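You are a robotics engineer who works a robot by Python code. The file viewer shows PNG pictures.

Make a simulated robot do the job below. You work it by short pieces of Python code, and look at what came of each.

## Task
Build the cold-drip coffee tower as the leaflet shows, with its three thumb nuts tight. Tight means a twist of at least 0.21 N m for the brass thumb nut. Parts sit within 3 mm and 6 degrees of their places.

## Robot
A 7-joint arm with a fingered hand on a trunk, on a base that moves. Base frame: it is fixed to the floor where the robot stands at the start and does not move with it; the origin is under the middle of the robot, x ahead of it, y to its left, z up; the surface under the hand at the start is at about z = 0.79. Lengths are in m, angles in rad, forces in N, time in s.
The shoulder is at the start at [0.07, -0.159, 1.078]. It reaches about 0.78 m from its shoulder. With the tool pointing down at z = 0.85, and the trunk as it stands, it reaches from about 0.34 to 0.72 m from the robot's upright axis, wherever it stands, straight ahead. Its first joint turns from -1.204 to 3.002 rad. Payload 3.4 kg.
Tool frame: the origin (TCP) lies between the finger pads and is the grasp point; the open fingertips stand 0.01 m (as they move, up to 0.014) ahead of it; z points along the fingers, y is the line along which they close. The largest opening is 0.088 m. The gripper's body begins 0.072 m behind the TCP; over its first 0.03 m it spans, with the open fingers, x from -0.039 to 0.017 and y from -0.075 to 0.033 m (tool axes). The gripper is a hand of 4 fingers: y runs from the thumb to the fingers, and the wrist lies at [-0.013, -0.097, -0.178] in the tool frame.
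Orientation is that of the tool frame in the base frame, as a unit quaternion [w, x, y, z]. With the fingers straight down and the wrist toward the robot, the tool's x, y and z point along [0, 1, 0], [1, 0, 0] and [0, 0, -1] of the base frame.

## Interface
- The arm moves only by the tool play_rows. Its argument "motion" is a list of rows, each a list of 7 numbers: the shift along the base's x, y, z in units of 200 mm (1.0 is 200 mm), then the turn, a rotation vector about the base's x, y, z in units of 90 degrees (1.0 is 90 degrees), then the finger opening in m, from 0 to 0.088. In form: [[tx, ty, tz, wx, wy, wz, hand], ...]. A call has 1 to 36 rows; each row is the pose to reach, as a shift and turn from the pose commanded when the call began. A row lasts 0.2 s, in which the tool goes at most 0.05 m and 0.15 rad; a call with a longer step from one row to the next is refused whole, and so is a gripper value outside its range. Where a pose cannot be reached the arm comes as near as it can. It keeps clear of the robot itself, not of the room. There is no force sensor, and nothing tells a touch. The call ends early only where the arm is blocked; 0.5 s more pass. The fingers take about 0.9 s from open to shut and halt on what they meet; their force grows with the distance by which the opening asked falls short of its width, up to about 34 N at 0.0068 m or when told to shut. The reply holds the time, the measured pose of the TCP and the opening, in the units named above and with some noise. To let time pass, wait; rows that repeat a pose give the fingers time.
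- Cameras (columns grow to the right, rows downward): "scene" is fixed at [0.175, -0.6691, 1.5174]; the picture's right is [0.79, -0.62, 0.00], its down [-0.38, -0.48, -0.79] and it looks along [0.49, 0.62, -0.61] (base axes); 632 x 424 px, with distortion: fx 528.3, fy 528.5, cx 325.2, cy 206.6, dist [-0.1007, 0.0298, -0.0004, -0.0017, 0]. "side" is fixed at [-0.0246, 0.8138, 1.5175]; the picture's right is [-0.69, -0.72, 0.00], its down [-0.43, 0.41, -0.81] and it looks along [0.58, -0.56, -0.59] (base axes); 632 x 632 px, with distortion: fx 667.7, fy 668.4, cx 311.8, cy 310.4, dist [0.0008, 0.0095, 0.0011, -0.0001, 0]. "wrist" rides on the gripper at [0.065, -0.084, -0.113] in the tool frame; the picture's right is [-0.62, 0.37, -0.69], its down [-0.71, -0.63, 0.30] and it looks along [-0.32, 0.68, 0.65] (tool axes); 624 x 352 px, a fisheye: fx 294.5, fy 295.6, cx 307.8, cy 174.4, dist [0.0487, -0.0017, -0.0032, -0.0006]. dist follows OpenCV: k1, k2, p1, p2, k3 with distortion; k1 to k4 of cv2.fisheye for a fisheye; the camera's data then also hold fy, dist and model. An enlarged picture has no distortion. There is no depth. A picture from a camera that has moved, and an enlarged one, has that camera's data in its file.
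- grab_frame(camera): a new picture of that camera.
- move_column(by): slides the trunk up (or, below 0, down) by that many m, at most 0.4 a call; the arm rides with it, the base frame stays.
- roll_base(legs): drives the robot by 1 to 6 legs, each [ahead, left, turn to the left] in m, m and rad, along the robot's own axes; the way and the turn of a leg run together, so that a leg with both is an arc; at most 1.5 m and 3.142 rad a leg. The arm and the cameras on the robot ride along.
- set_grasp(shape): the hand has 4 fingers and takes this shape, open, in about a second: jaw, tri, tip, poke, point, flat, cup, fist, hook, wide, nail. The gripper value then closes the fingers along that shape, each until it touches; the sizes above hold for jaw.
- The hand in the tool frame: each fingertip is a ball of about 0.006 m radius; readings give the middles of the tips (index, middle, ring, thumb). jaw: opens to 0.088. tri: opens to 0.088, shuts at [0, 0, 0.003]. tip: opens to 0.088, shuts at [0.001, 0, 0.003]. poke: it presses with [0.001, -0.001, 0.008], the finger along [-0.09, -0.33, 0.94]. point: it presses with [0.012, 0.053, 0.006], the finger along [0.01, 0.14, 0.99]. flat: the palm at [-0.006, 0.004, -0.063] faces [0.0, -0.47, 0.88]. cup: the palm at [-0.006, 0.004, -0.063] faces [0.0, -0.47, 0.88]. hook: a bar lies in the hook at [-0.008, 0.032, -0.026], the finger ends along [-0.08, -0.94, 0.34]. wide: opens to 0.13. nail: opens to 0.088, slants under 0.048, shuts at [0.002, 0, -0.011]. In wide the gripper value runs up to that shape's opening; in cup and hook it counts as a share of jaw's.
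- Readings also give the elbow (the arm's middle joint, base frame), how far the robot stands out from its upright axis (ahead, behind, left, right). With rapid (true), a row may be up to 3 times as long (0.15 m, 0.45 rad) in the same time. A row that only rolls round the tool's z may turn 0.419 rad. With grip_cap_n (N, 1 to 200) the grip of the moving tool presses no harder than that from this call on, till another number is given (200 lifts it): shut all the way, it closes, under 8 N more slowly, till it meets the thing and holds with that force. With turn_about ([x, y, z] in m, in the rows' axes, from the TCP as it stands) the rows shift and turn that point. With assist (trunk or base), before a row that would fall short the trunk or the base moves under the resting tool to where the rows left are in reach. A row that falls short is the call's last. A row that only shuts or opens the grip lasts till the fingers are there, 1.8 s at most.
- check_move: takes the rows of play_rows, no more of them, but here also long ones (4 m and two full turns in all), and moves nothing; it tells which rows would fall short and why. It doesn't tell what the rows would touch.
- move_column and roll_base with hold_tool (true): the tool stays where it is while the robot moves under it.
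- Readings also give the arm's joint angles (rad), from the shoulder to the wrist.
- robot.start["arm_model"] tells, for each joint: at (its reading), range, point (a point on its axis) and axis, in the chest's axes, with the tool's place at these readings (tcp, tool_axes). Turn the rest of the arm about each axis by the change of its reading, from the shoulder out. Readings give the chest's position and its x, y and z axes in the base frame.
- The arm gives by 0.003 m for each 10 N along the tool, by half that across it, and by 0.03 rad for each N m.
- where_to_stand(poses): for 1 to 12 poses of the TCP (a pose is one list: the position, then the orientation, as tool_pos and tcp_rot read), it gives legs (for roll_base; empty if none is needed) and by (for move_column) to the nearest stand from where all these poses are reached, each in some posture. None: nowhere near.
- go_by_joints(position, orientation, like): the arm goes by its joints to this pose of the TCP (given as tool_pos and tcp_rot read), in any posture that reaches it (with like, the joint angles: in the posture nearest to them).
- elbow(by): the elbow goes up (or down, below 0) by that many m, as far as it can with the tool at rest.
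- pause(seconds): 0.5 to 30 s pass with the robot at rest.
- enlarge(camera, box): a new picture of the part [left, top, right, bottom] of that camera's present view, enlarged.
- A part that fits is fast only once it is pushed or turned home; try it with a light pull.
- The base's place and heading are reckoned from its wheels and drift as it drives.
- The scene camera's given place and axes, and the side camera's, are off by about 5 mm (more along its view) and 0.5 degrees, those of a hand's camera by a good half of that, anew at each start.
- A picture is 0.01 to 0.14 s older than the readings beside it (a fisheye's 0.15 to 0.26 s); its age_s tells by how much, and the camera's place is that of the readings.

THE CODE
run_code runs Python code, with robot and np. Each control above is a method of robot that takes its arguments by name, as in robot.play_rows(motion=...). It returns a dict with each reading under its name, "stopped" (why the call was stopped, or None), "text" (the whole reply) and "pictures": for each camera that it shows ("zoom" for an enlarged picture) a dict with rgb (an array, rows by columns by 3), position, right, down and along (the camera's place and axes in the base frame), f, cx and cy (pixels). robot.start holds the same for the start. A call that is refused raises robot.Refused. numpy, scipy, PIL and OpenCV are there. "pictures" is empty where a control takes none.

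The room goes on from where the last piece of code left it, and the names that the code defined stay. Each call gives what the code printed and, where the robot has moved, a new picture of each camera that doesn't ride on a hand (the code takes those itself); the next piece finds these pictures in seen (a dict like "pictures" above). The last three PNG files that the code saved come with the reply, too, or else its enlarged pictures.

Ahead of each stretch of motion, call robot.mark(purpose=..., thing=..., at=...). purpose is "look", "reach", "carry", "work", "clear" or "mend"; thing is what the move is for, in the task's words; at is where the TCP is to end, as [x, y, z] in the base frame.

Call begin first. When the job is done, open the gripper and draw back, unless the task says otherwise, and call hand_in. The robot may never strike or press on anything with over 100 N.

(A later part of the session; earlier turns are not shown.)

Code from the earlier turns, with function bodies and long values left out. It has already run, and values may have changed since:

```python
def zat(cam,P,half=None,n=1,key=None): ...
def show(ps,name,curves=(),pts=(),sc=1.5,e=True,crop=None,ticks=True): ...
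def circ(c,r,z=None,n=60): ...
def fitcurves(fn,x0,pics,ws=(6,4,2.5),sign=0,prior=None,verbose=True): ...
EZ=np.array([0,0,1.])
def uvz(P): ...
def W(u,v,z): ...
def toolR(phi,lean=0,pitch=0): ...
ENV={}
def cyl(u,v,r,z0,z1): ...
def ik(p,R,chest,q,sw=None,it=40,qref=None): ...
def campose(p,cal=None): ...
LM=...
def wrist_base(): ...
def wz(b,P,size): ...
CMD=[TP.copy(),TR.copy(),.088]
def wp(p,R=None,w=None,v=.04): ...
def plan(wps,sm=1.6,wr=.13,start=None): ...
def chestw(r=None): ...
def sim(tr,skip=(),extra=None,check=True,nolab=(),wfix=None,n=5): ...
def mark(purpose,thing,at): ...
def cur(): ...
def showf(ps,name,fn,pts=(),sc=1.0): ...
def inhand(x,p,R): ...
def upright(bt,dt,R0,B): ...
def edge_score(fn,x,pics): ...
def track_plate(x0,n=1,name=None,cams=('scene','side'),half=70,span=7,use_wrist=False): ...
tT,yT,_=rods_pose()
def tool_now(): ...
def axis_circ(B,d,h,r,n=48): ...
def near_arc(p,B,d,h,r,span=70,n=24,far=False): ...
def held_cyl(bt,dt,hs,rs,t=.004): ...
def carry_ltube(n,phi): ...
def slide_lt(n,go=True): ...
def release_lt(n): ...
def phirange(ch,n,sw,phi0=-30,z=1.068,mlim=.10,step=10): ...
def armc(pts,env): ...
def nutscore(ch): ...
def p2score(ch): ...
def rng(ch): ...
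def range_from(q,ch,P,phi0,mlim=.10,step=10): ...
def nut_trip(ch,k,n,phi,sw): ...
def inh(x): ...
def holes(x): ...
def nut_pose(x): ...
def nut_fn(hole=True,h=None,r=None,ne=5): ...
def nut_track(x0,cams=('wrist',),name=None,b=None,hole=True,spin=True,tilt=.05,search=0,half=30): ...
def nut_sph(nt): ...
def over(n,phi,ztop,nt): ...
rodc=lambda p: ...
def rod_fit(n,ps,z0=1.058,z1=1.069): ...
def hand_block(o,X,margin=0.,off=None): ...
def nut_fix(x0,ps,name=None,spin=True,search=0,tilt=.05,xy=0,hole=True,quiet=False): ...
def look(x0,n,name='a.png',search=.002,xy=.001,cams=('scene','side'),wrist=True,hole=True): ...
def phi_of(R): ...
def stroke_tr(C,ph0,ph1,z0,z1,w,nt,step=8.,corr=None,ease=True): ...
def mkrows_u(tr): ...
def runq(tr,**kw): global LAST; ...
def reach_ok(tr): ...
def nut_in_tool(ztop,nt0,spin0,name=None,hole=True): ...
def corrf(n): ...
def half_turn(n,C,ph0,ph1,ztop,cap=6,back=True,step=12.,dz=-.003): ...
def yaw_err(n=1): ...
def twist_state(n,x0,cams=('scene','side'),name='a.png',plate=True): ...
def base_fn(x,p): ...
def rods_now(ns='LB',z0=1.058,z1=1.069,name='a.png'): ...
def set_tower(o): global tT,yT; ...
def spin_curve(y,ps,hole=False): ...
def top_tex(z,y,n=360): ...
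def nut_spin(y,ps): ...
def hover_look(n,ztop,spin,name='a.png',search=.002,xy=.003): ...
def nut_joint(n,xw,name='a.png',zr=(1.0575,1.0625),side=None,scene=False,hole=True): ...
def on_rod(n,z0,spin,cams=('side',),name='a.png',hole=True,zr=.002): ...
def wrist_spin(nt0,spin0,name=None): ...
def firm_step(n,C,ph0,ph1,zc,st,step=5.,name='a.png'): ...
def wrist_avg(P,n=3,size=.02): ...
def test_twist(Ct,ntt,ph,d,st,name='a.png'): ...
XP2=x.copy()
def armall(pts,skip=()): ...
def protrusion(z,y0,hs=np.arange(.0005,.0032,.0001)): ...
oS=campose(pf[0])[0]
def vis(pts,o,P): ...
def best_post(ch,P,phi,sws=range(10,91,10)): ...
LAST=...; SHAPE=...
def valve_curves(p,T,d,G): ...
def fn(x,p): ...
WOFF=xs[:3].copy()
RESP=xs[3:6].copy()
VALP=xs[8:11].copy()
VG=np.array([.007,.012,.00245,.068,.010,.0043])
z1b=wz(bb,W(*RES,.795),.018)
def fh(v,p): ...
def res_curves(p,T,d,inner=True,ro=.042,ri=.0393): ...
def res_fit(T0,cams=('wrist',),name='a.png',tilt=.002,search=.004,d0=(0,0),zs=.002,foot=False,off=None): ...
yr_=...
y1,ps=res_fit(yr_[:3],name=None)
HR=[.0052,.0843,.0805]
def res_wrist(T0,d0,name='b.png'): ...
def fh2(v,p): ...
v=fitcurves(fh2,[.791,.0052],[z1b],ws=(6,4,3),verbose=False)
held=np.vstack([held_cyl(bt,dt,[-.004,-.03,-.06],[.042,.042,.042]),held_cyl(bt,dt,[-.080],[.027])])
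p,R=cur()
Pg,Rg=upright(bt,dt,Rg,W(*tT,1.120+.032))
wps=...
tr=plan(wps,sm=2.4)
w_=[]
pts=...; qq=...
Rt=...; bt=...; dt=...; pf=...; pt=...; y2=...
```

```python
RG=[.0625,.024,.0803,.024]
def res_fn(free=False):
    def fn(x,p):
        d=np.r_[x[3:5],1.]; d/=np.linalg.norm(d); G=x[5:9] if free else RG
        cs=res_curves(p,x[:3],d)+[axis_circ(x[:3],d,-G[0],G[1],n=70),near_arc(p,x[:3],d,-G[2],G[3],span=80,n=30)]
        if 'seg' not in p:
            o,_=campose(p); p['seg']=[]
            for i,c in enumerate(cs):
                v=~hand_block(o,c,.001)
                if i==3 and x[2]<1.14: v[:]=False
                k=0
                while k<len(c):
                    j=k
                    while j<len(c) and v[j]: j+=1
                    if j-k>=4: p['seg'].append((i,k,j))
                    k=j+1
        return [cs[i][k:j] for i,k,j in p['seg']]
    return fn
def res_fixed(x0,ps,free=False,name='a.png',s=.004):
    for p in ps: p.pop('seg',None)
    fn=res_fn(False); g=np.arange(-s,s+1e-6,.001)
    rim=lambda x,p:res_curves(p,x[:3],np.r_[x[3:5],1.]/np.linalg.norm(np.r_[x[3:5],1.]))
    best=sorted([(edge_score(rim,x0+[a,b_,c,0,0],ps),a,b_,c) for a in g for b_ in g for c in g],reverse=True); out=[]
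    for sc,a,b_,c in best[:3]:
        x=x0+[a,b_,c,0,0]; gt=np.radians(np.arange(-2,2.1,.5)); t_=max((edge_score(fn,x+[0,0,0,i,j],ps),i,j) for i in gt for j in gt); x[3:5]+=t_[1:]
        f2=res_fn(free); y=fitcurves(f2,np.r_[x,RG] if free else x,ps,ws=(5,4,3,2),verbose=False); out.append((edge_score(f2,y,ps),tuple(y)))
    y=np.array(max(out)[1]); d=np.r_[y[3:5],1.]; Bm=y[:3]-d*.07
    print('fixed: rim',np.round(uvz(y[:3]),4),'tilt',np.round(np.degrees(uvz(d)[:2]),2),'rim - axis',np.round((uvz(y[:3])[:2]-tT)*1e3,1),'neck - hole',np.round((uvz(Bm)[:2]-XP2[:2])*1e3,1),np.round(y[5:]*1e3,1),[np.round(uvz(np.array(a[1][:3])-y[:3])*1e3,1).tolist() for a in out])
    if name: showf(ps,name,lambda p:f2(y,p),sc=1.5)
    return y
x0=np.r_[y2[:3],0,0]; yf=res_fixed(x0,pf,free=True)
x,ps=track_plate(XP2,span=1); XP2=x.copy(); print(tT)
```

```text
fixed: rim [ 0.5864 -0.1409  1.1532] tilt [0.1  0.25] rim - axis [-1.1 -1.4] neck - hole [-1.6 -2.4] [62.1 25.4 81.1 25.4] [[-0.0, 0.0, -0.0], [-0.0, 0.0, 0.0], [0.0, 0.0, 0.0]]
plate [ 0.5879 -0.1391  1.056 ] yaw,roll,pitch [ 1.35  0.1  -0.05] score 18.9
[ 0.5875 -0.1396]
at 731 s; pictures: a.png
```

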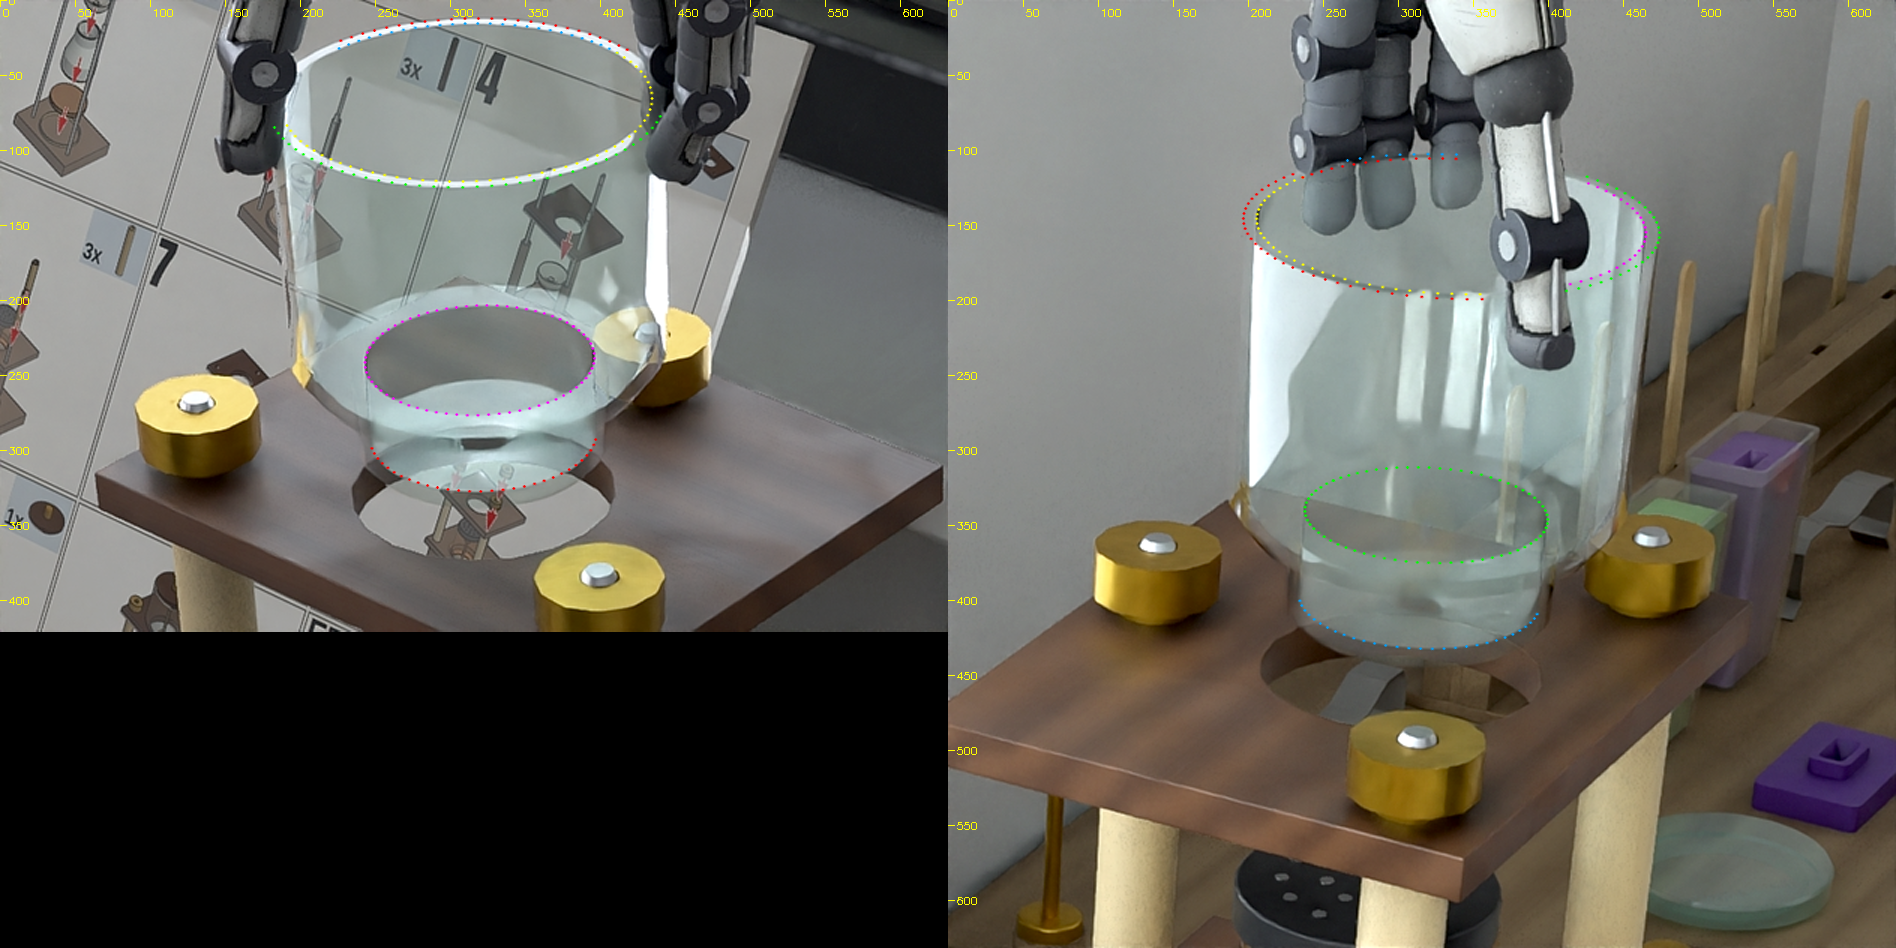

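```python
import time,inspect
RG[:]=[.0621,.0254,.0811,.0254]
print(RG, CMD, SHAPE)
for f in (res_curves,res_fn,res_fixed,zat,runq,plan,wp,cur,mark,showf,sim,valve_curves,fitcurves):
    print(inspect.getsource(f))
print(yf, uvz(cur()[0]), XP2, tT)
print(ENV.keys())
```

```text
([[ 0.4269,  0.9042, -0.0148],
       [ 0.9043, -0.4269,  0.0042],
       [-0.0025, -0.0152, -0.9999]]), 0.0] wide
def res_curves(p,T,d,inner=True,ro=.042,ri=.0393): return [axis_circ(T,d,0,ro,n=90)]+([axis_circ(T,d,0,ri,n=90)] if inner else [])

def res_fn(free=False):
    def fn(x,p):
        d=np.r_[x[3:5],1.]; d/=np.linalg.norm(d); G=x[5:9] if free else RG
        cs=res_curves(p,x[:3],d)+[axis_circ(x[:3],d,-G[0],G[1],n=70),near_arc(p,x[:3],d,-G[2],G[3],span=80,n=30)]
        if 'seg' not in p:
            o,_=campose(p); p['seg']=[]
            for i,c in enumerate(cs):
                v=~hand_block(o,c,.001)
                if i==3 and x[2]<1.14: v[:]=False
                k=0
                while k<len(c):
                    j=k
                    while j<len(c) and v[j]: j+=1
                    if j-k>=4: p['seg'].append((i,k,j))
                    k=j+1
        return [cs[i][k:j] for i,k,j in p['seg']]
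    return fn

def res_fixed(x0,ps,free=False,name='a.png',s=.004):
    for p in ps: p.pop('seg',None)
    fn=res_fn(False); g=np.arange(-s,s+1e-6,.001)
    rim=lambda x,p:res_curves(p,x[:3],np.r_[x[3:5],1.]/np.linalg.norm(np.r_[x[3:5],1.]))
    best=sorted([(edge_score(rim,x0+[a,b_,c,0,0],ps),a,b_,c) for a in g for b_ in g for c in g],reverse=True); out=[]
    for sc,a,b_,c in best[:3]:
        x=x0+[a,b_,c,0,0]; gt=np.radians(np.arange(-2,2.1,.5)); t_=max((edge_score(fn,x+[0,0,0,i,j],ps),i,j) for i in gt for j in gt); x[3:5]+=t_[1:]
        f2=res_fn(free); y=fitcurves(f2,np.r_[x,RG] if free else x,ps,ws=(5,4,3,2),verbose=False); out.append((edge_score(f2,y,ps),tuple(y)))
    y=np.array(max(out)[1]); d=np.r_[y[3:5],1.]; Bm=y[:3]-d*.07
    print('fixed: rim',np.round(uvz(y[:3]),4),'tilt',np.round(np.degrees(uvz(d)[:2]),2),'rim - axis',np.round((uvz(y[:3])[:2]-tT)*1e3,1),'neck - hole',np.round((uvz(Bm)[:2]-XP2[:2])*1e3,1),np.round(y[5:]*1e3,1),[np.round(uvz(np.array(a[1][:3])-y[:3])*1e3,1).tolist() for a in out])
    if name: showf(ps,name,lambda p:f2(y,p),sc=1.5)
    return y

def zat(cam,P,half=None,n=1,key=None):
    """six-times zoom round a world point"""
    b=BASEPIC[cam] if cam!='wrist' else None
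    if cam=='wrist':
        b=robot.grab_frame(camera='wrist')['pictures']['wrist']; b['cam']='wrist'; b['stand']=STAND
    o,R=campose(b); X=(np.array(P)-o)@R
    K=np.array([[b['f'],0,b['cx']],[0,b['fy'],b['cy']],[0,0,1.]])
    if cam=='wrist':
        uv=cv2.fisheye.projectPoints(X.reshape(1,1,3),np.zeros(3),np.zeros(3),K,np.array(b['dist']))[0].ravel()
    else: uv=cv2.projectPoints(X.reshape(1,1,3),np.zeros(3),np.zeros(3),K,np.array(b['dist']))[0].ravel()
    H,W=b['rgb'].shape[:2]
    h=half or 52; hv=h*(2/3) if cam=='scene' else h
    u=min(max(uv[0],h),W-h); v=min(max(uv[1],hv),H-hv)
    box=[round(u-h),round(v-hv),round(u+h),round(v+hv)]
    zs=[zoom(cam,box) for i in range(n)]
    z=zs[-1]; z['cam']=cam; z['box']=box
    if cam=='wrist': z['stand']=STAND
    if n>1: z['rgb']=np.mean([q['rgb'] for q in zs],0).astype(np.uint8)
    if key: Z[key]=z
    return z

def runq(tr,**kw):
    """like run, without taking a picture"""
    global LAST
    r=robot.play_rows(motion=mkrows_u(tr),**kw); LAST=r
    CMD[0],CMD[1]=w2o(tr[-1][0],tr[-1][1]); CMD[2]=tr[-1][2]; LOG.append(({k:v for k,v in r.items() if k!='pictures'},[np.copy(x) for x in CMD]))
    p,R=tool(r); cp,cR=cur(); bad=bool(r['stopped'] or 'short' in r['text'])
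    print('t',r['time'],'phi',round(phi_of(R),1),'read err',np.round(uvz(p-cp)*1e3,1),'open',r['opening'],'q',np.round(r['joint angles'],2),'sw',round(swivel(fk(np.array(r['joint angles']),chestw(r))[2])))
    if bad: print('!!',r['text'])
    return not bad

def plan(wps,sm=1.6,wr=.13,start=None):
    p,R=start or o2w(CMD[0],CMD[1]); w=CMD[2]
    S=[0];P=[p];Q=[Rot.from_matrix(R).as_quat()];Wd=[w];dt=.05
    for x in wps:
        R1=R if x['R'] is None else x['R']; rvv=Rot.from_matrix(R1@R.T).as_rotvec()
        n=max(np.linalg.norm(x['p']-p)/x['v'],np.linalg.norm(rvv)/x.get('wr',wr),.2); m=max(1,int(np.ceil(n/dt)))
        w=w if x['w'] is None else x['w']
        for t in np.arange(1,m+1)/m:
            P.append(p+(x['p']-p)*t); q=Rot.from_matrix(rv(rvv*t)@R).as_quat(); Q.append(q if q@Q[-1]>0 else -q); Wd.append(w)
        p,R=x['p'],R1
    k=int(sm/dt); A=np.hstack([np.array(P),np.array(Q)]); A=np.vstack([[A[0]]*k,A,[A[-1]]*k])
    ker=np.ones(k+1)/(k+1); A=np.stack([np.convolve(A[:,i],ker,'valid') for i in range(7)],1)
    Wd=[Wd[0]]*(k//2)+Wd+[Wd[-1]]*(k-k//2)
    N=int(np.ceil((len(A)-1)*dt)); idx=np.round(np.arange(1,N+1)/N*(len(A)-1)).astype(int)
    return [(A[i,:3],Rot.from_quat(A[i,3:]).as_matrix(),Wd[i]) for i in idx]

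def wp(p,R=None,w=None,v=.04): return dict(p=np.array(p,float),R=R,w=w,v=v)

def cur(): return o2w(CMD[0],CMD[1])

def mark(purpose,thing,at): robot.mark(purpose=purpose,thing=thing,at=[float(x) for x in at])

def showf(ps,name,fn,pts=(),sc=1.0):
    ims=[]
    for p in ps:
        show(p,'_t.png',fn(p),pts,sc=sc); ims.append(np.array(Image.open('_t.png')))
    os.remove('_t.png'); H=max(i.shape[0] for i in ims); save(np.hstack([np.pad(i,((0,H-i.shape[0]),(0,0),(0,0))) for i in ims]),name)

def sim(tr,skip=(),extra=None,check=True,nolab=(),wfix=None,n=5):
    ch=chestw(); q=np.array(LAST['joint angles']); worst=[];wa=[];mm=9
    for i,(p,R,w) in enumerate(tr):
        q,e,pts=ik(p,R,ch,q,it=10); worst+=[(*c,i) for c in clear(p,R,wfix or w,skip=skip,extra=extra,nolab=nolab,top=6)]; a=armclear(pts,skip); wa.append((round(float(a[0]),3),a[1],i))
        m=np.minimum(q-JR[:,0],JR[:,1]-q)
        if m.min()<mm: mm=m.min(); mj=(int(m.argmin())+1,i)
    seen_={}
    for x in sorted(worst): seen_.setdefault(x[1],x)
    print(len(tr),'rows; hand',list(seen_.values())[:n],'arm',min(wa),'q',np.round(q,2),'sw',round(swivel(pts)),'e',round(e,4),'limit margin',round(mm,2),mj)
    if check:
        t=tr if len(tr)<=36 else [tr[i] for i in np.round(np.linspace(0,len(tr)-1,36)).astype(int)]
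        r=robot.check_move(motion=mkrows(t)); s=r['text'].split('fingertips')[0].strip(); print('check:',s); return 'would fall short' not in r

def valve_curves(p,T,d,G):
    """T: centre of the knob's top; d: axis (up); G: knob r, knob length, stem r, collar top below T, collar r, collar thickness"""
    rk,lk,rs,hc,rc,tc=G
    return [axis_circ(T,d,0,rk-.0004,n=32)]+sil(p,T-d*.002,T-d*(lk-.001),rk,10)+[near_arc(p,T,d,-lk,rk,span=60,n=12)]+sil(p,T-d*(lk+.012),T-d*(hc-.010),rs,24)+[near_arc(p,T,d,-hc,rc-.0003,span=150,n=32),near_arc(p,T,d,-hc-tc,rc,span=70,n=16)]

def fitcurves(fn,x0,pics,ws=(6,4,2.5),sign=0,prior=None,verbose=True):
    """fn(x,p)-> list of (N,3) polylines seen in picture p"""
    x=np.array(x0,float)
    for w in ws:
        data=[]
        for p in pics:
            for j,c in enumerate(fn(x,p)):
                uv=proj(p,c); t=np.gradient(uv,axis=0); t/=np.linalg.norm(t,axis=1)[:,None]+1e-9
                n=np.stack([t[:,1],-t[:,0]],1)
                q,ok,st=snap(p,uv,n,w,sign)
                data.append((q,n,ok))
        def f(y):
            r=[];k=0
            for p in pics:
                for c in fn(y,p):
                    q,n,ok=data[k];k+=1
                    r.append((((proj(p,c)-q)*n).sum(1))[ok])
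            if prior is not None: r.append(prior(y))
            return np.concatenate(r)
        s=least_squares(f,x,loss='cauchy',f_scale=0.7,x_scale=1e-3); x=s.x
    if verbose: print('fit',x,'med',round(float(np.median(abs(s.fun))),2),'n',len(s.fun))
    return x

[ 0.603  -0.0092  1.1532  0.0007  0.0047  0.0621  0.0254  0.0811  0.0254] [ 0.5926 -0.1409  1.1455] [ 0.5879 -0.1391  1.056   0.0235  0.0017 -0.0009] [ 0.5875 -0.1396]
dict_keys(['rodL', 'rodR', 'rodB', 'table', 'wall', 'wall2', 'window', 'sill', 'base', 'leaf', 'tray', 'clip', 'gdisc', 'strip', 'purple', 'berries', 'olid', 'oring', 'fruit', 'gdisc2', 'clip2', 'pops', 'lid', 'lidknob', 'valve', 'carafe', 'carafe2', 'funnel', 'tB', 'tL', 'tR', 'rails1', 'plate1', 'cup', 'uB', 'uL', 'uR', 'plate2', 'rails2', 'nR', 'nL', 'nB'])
at 731 s; pictures: none, as the robot has not moved
```

```python
t0=time.time()
ps=[zat(c,W(*tT,1.10),half=62) for c in('scene','side')]
yf2=res_fixed(yf[:5].copy(),ps,s=.001)
print(time.time()-t0)
```

```text
fixed: rim [ 0.5864 -0.1409  1.1532] tilt [0.09 0.28] rim - axis [-1.1 -1.4] neck - hole [-1.6 -2.2] [] [[-0.0, 0.0, -0.0], [0.0, 0.0, 0.0], [-0.0, 0.0, -0.0]]
17.524962902069092
at 731 s; pictures: a.png
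```

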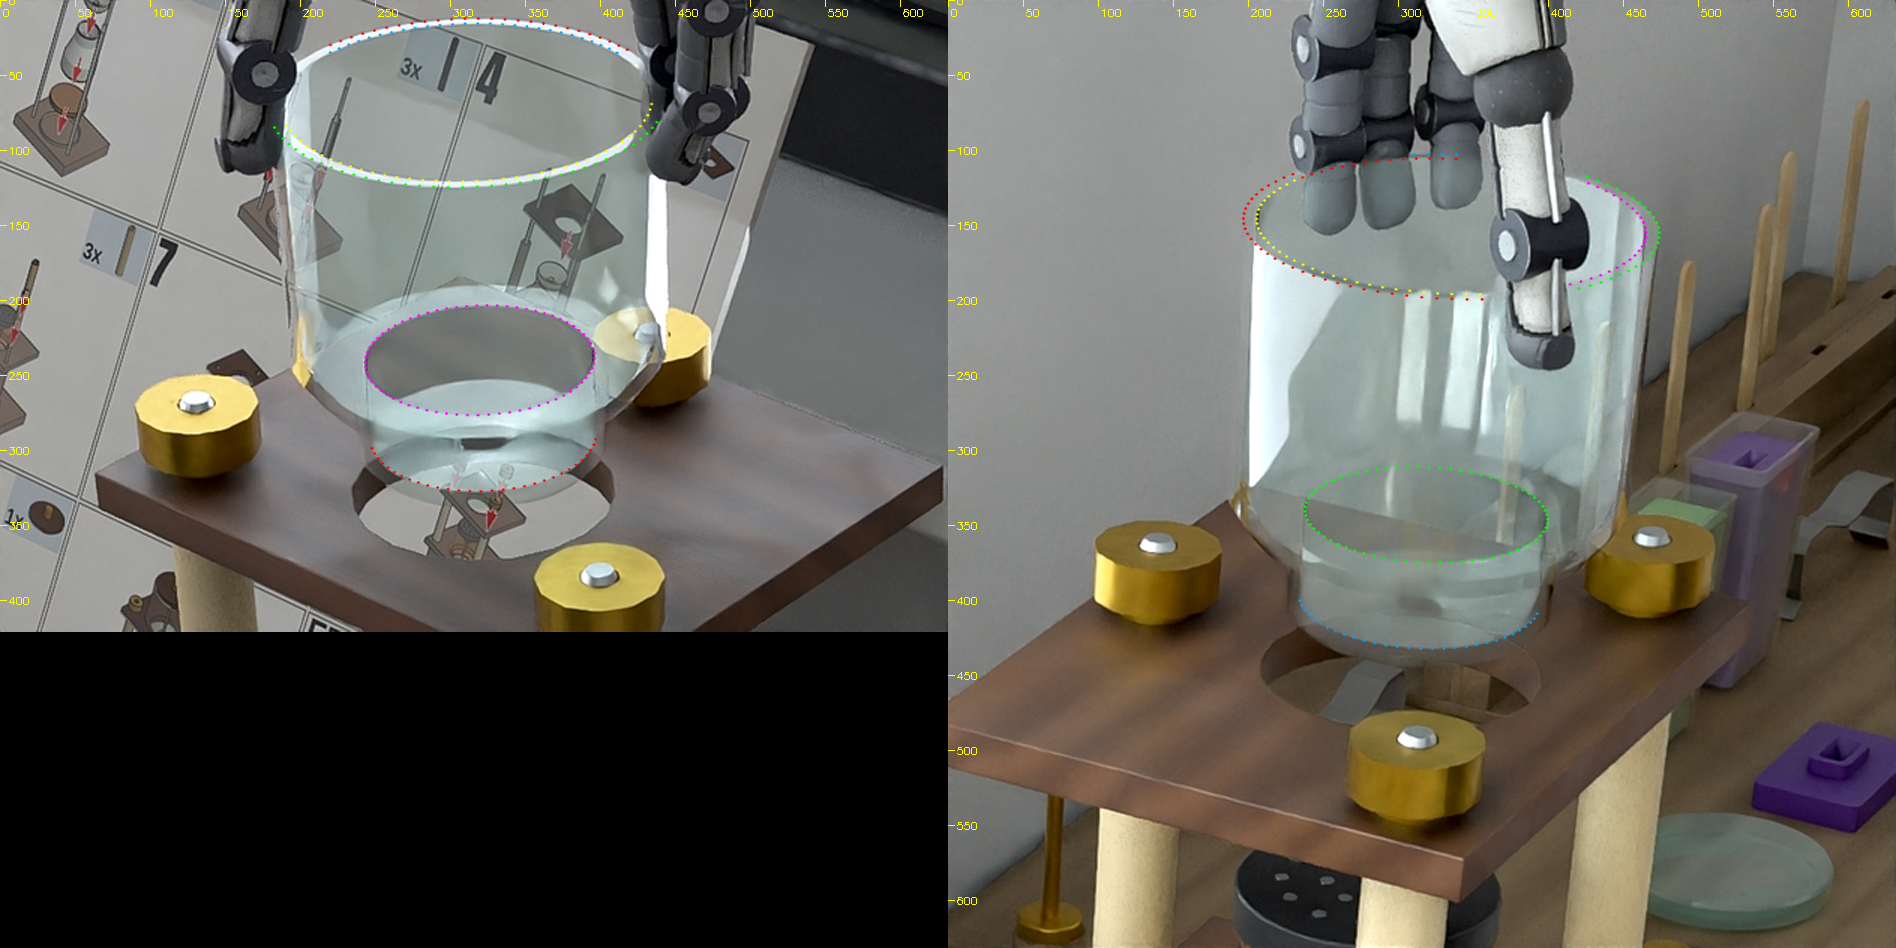

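```python
p,R=cur()
dl=W(.0015,.0020,0)-W(0,0,0)
tr=[(p+dl-EZ*.003,R,0.0),(p+dl-EZ*.009,R,0.0)]
runq(tr,grip_cap_n=11)
ps=[zat(c,W(*tT,1.095),half=62) for c in('scene','side')]
x0=yf2[:5].copy(); x0[:3]+=dl-EZ*.009
yf3=res_fixed(x0,ps,s=.002)
```

```text
t 732.3 phi -38.1 read err [0.1 1.1 1.5] open 0.0727 q [ 2.72  0.17  0.74  1.88  1.99  1.18 -1.3 ] sw 25
fixed: rim [ 0.588  -0.1387  1.1447] tilt [0.07 0.39] rim - axis [0.5 0.9] neck - hole [-0.  -0.1] [] [[0.0, -0.0, 0.0], [0.0, 0.0, 0.0], [-0.0, -0.0, 0.0]]
at 732 s; pictures: scene, side, a.png
```

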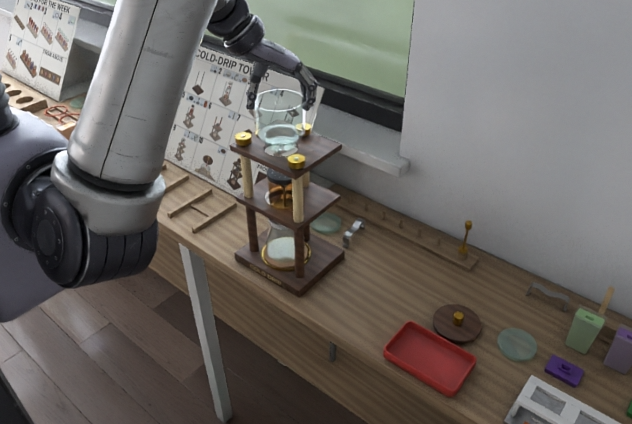

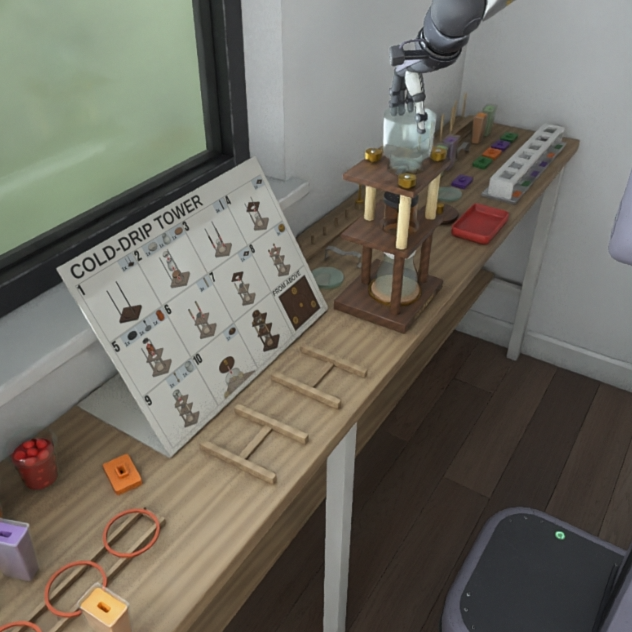

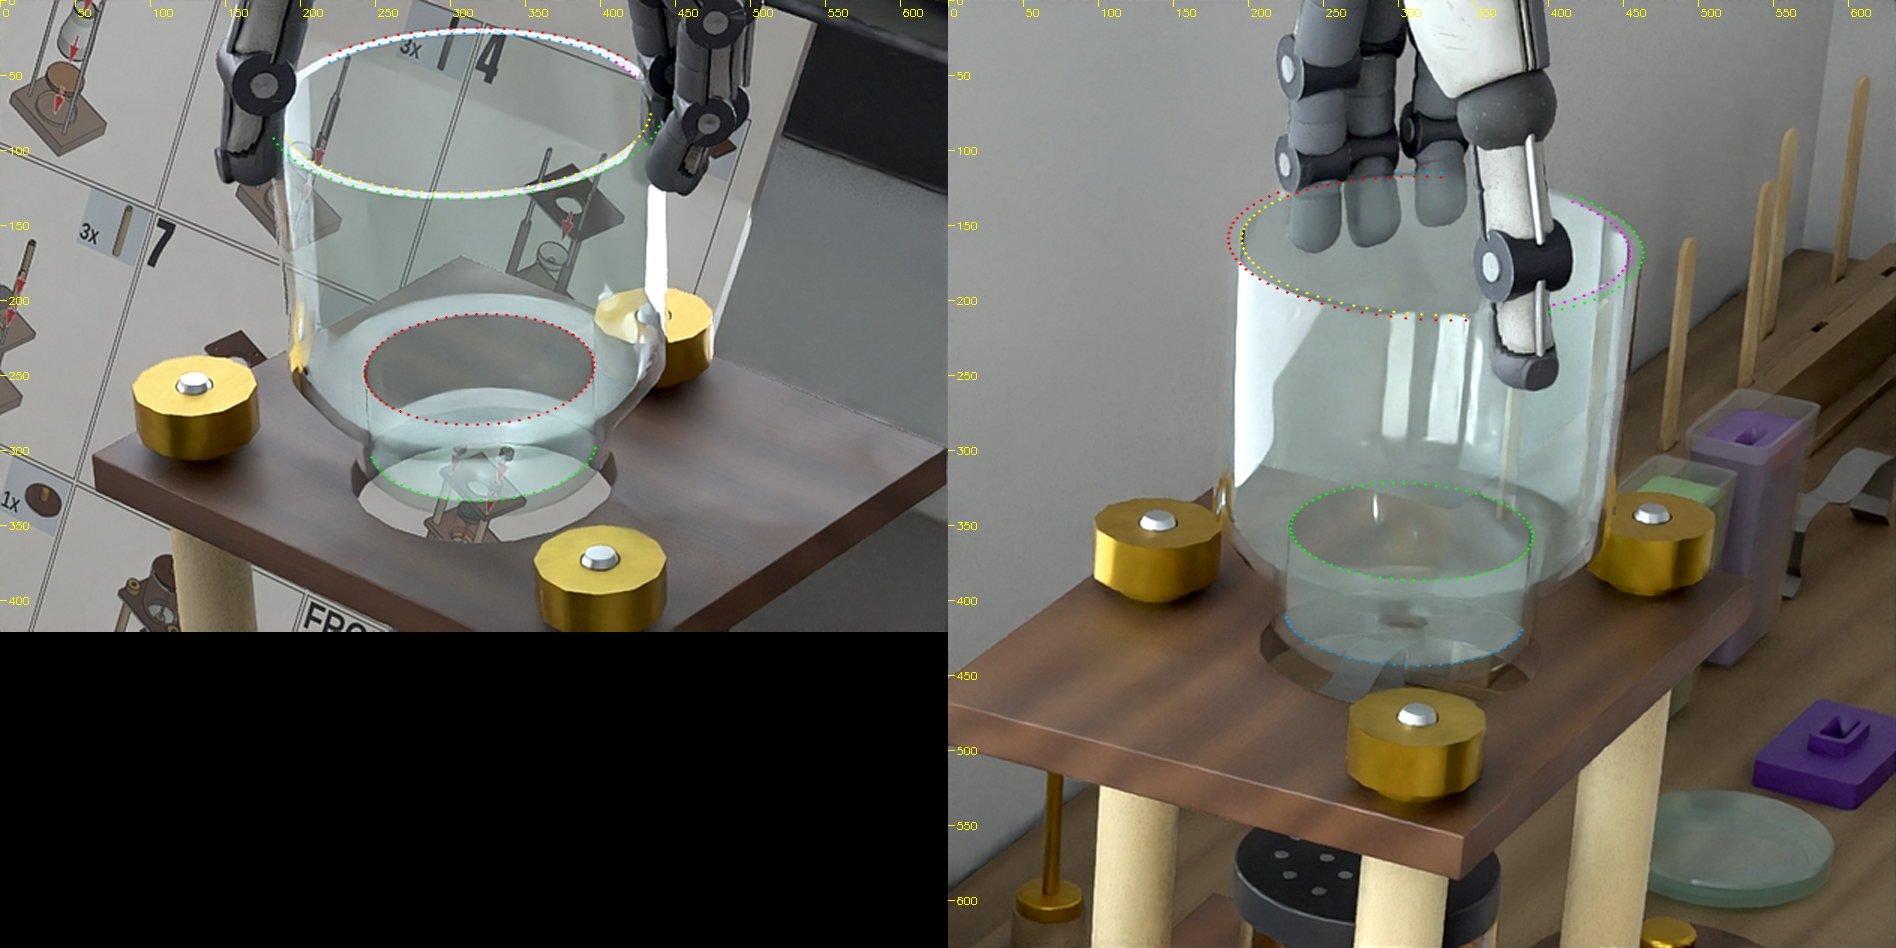

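```python
p,R=cur()
tr=[(p-EZ*d,R,0.0) for d in (.005,.011,.017,.022,.025,.0265)]
runq(tr,grip_cap_n=11)
ps=[zat(c,W(*tT,1.08),half=62) for c in('scene','side')]
x0=yf3[:5].copy(); x0[:3]-=EZ*.026
yf4=res_fixed(x0,ps,s=.003)
```

```text
t 733.8 phi -38.1 read err [-0.4  1.3  3. ] open 0.0727 q [ 2.68  0.16  0.72  1.91  1.94  1.13 -1.23] sw 24
fixed: rim [ 0.5887 -0.1392  1.121 ] tilt [-0.11  0.06] rim - axis [1.2 0.4] neck - hole [ 0.9 -0.2] [] [[-0.0, -0.0, 0.0], [0.0, 0.0, 0.0], [-0.0, -0.0, 0.0]]
at 734 s; pictures: scene, side, a.png
```

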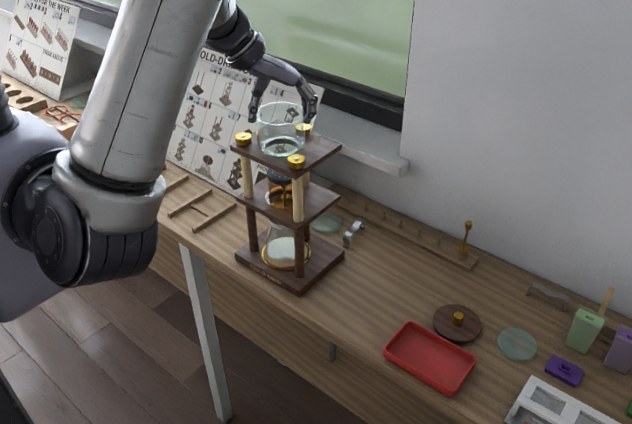

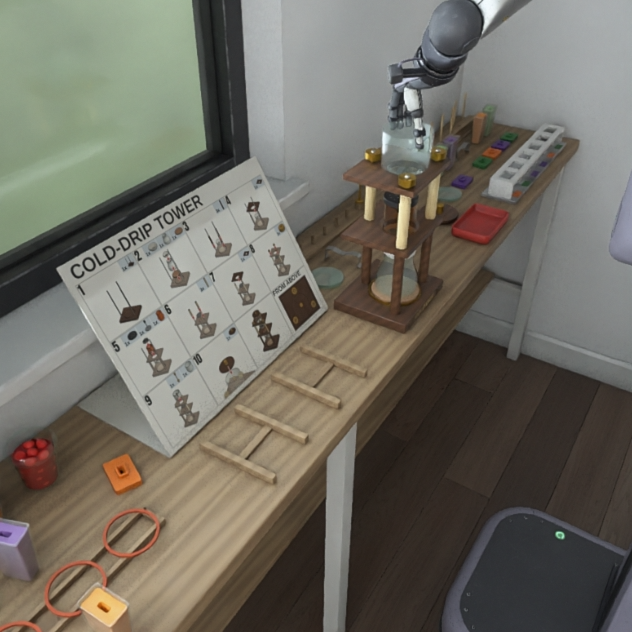

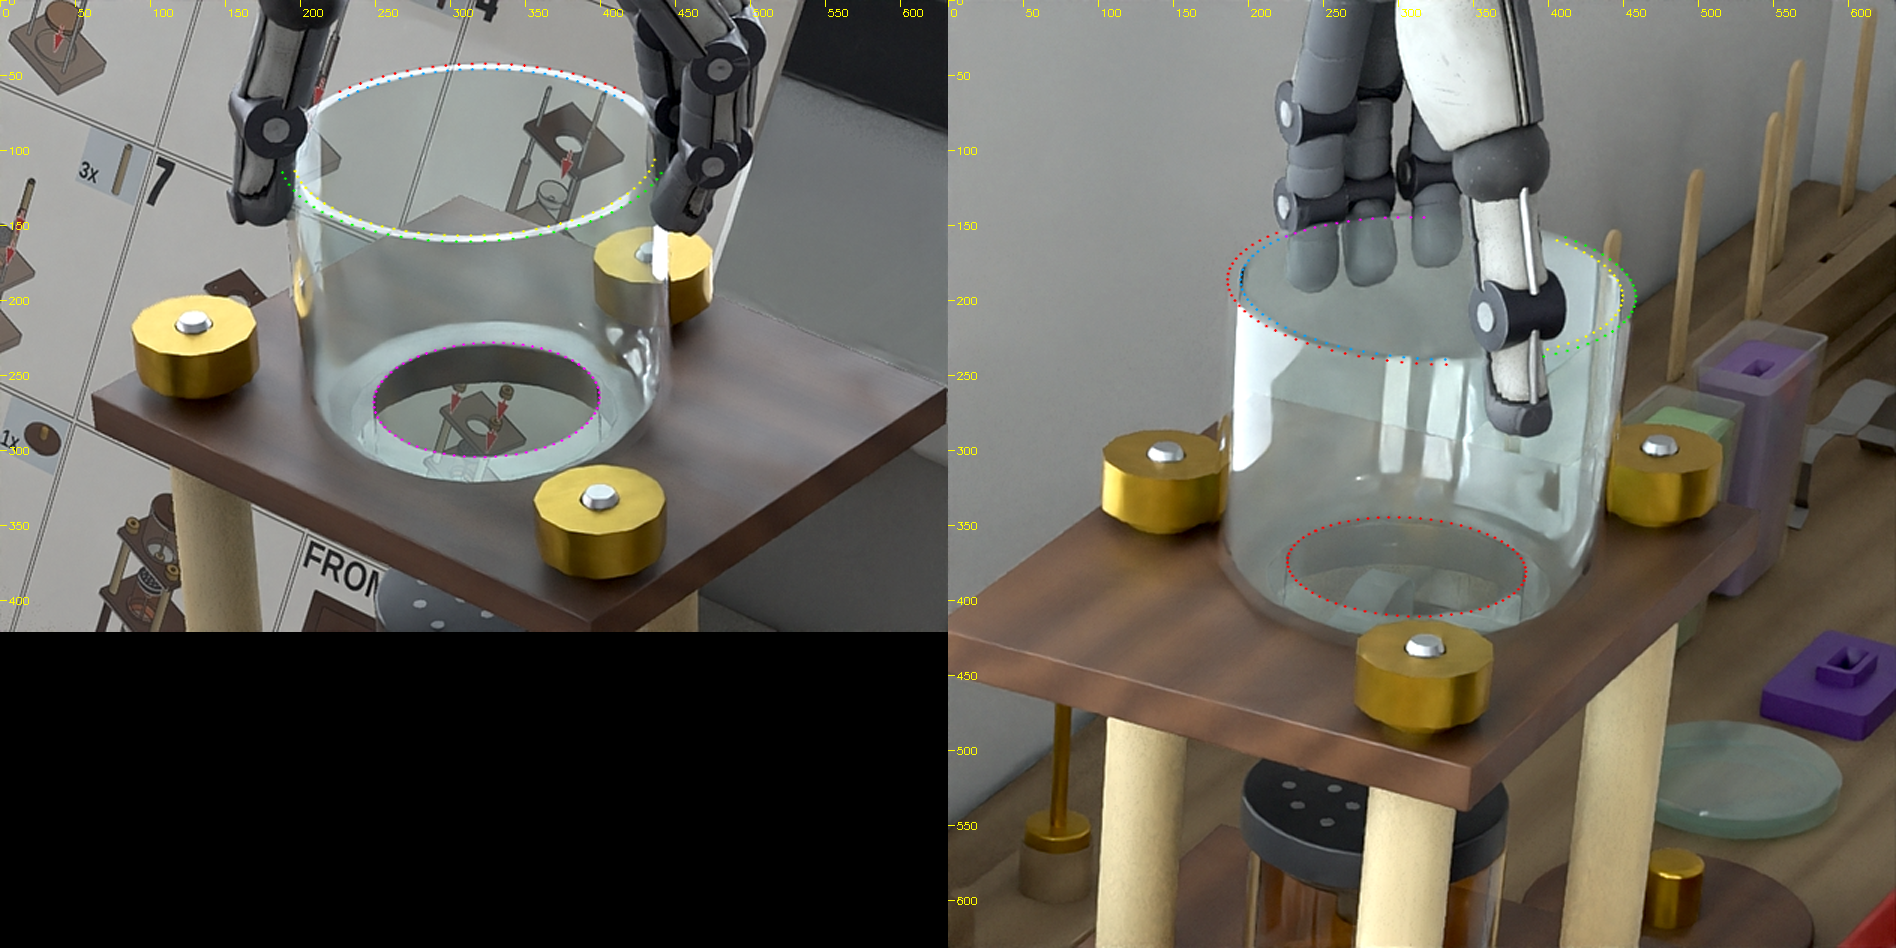

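```python
p,R=cur()
up=p+EZ*.052
mark('clear','glass reservoir',up)
runq([(p+EZ*.001,R,0.0)][:0]+[(p,R,.104)],grip_cap_n=11)
tr=plan([wp(up,R,.104,v=.02)])
sim(tr,check=False,n=3)
runq(tr)
ps=[zat(c,W(*tT,1.08),half=62) for c in('scene','side')]
yf5=res_fixed(yf4[:5].copy(),ps,s=.002)
```

```text
t 735.4 phi -38.1 read err [0.3 2.1 1.2] open 0.106 q [ 2.68  0.15  0.72  1.92  1.94  1.13 -1.23] sw 24
5 rows; hand [(0.0352, 'nL', 'thumb', 0), (0.0353, 'nB', 'index', 0), (0.0386, 'rodL', 'thumb', 0)] arm (0.179, 'rodL', 0) q [ 2.74  0.2   0.76  1.84  2.02  1.23 -1.36] sw 26 e 0.0001 limit margin 0.23 (1, 4)
t 737.3 phi -38.1 read err [0.5 1.3 1.7] open 0.1058 q [ 2.73  0.2   0.77  1.83  2.01  1.24 -1.35] sw 26
fixed: rim [ 0.5887 -0.1392  1.1211] tilt [-0.11  0.03] rim - axis [1.2 0.4] neck - hole [ 0.9 -0.2] [] [[0.0, 0.0, 0.0], [-0.0, -0.0, -0.0], [0.0, -0.0, -0.0]]
at 737 s; pictures: scene, side, a.png
```

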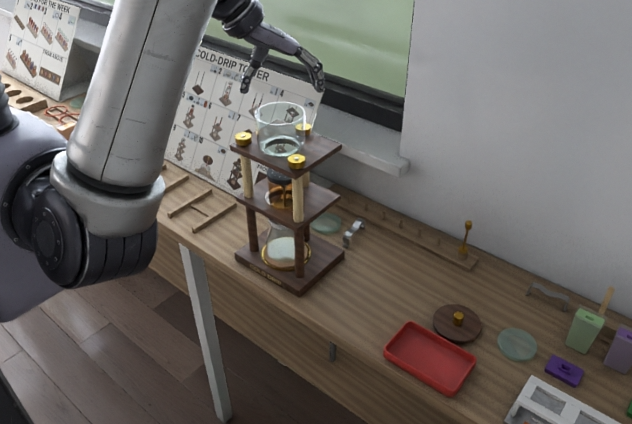

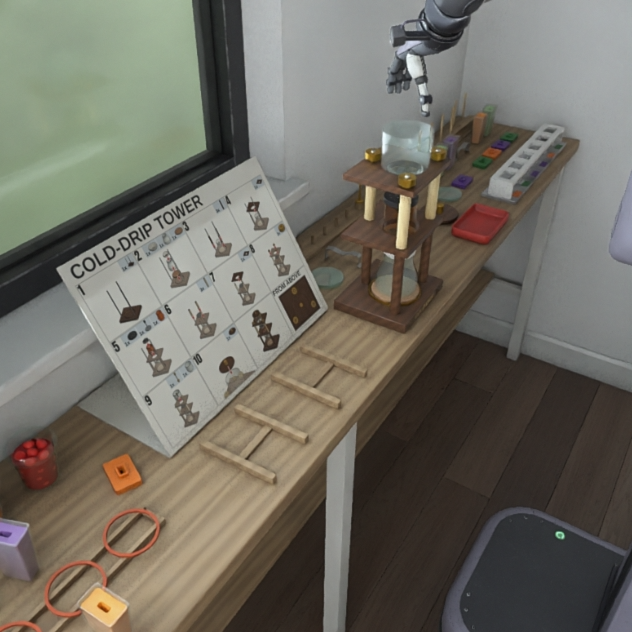

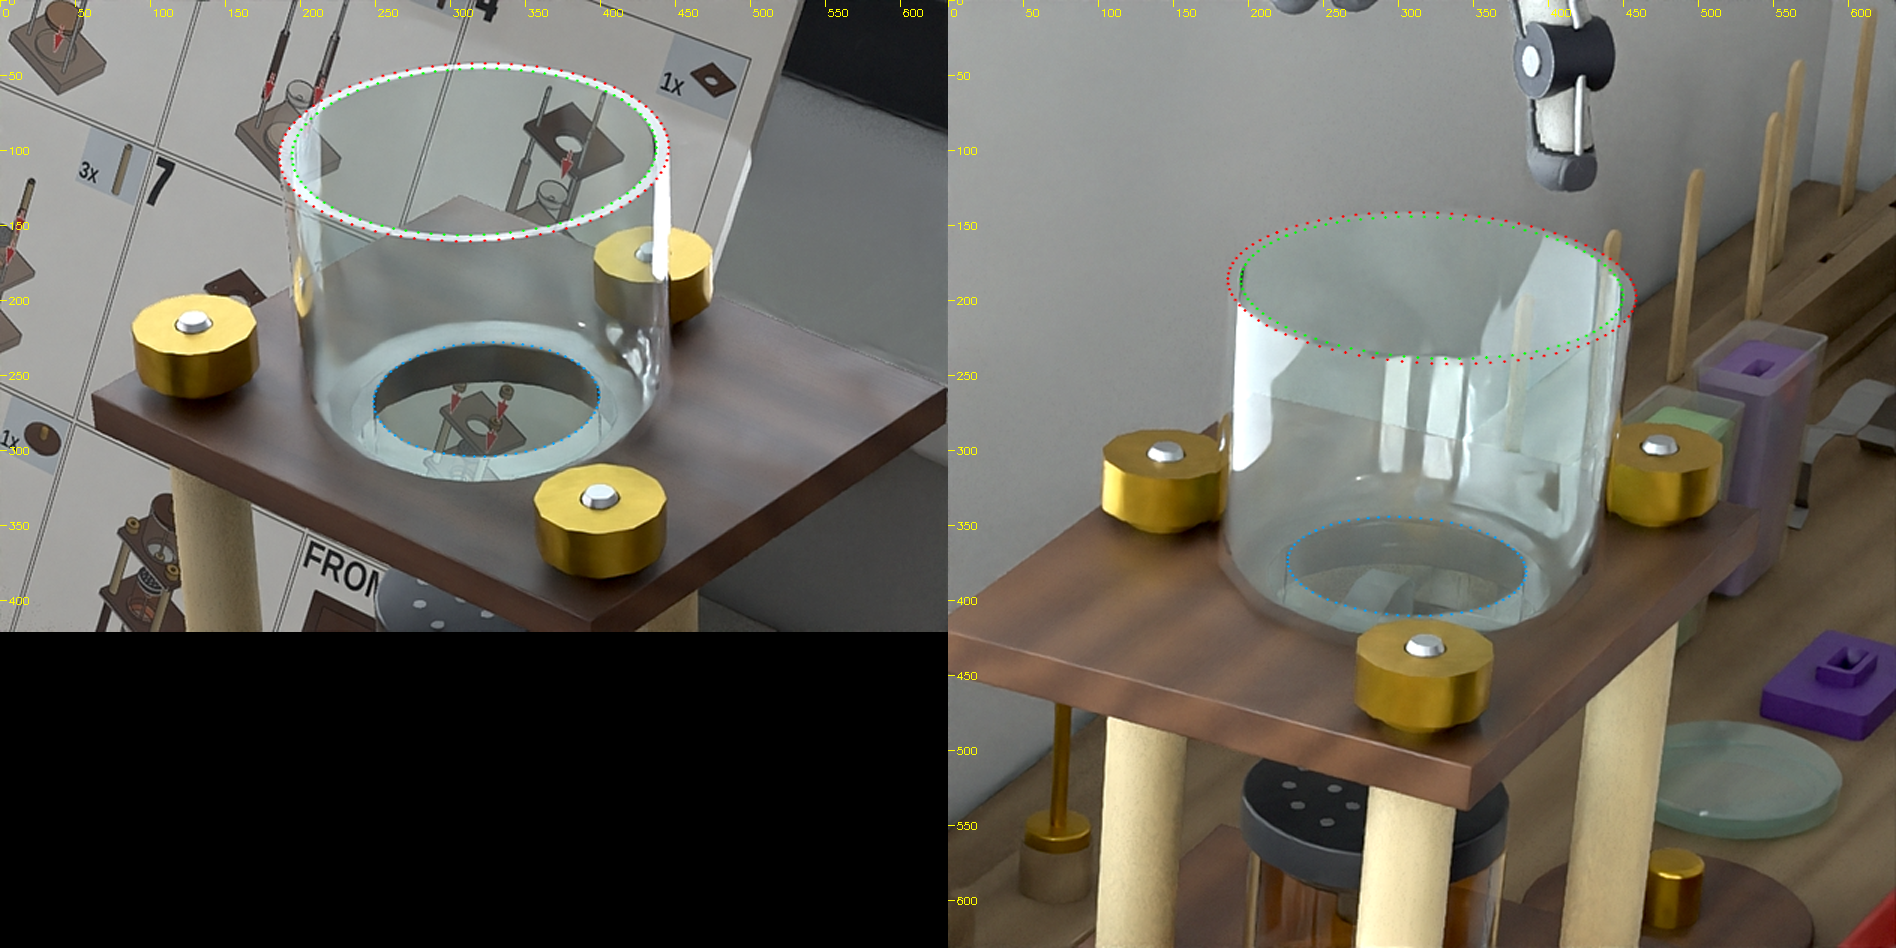

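```python
RES2=yf5[:3].copy()
print(ENV['cup'],ENV['valve'],ENV['wall'],ENV['sill'])
ps=[zat(c,VALP-EZ*.045,half=60) for c in('scene','side')]
b=wrist_base()
zw=wz(b,RES2-EZ*.075,110)
showf(ps+[zw],'a.png',lambda p:valve_curves(p,VALP,EZ,VG) if p['cam']!='wrist' else [axis_circ(RES2,EZ,-.0808,.007,n=24)],sc=1.0)
```

```text
('c', array([ 0.5875, -0.1396]), 0.031, 0.945, 1.006) ('c', array([ 0.8197, -0.4092]), 0.007, 0.79, 0.888) ('b', array([ 0.877, -2.   ,  0.   ]), array([ 1.2   , -0.2065,  2.5   ])) ('b', array([ 0.839, -0.237,  0.9  ]), array([1.   , 1.5  , 0.931]))
at 737 s; pictures: a.png
```

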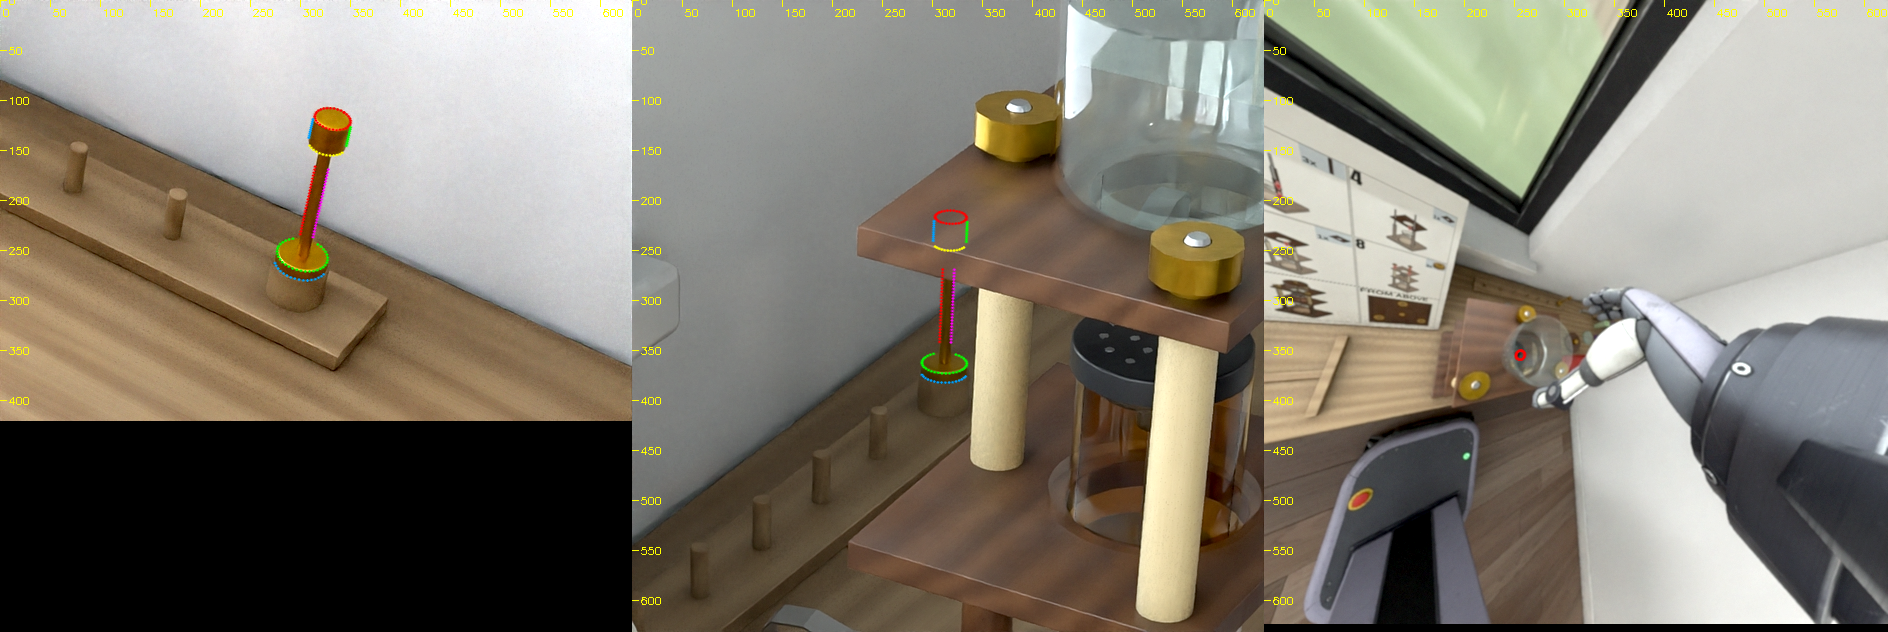

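```python
r2=uvz(RES2); ENV['res']=cyl(r2[0],r2[1],.042,1.056,1.1212)
SHAPE='tri'
for phi in (-30,-40,-50):
    Rv=toolR(phi)
    G=VALP-EZ*.0035-Rv@np.array([0,-.002,0])
    p,R=cur()
    tr=plan([wp(W(.66,-.24,1.165),None,.036,v=.045),wp(W(.79,-.385,1.0),Rv,.036,v=.045),wp(G+EZ*.06,Rv,v=.035),wp(G+EZ*.022,Rv,v=.02)],sm=2.0)
    print(phi); sim(tr,check=False,n=4)
SHAPE='wide'
```

```text
-30
15 rows; hand [(0.014, 'valve', 'thumb', 14), (0.0152, 'wall', 'index', 12), (0.016, 'wall2', 'index', 14), (0.0335, 'res', 'thumb', 0)] arm (0.1, 'wall', 12) q [ 1.67  0.42  0.63  0.67  1.85  0.64 -2.24] sw 39 e 0.0001 limit margin 0.24 (1, 0)
-40
15 rows; hand [(0.014, 'valve', 'thumb', 14), (0.0174, 'wall', 'index', 12), (0.0181, 'wall2', 'index', 14), (0.0335, 'res', 'thumb', 0)] arm (0.092, 'wall', 13) q [ 1.65  0.36  0.58  0.6   1.85  0.73 -2.06] sw 36 e 0.0001 limit margin 0.24 (1, 0)
-50
15 rows; hand [(0.014, 'valve', 'thumb', 14), (0.0205, 'wall', 'index', 12), (0.0212, 'wall2', 'index', 14), (0.0335, 'res', 'thumb', 0)] arm (0.082, 'wall', 13) q [ 1.58  0.28  0.57  0.43  1.89  0.86 -1.97] sw 33 e 0.0002 limit margin 0.24 (1, 0)
at 737 s; pictures: none, as the robot has not moved
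```

```python
Rv=toolR(-35)
GV=VALP-EZ*.0035-Rv@np.array([0,-.002,0])
mark('reach','brass valve',GV)
r=robot.set_grasp(shape='tri'); LAST=r; CMD[2]=.088; SHAPE='tri'
tr=plan([wp(W(.66,-.24,1.165),None,.036,v=.045),wp(W(.785,-.385,1.0),Rv,.036,v=.045),wp(GV+EZ*.06,Rv,v=.035),wp(GV+EZ*.02,Rv,v=.02)],sm=2.0)
ok=sim(tr+[(GV,Rv,.036)],check=True,n=4)
if ok:
    runq(tr,grip_cap_n=6)
    b=wrist_base(); zw=wz(b,VALP-EZ*.035,.06)
    ps=[zat(c,VALP-EZ*.02,half=60) for c in('scene',)]
    showf(ps+[zw],'a.png',lambda p:valve_curves(p,VALP,EZ,VG),sc=1.3)
```

```text
16 rows; hand [(0.0075, 'valve', 'thumb', 15), (0.0162, 'wall', 'index', 12), (0.0162, 'wall2', 'index', 15), (0.0333, 'res', 'thumb', 0)] arm (0.097, 'wall', 12) q [ 1.59  0.37  0.62  0.57  1.86  0.66 -2.16] sw 37 e 0.0001 limit margin 0.24 (1, 0)
check: every row is in reach
t 742.1 phi -35.0 read err [-0.5 -0.3 -0.7] open 0.0363 q [ 1.66  0.39  0.6   0.66  1.83  0.68 -2.13] sw 37
at 742 s; pictures: scene, side, a.png
```

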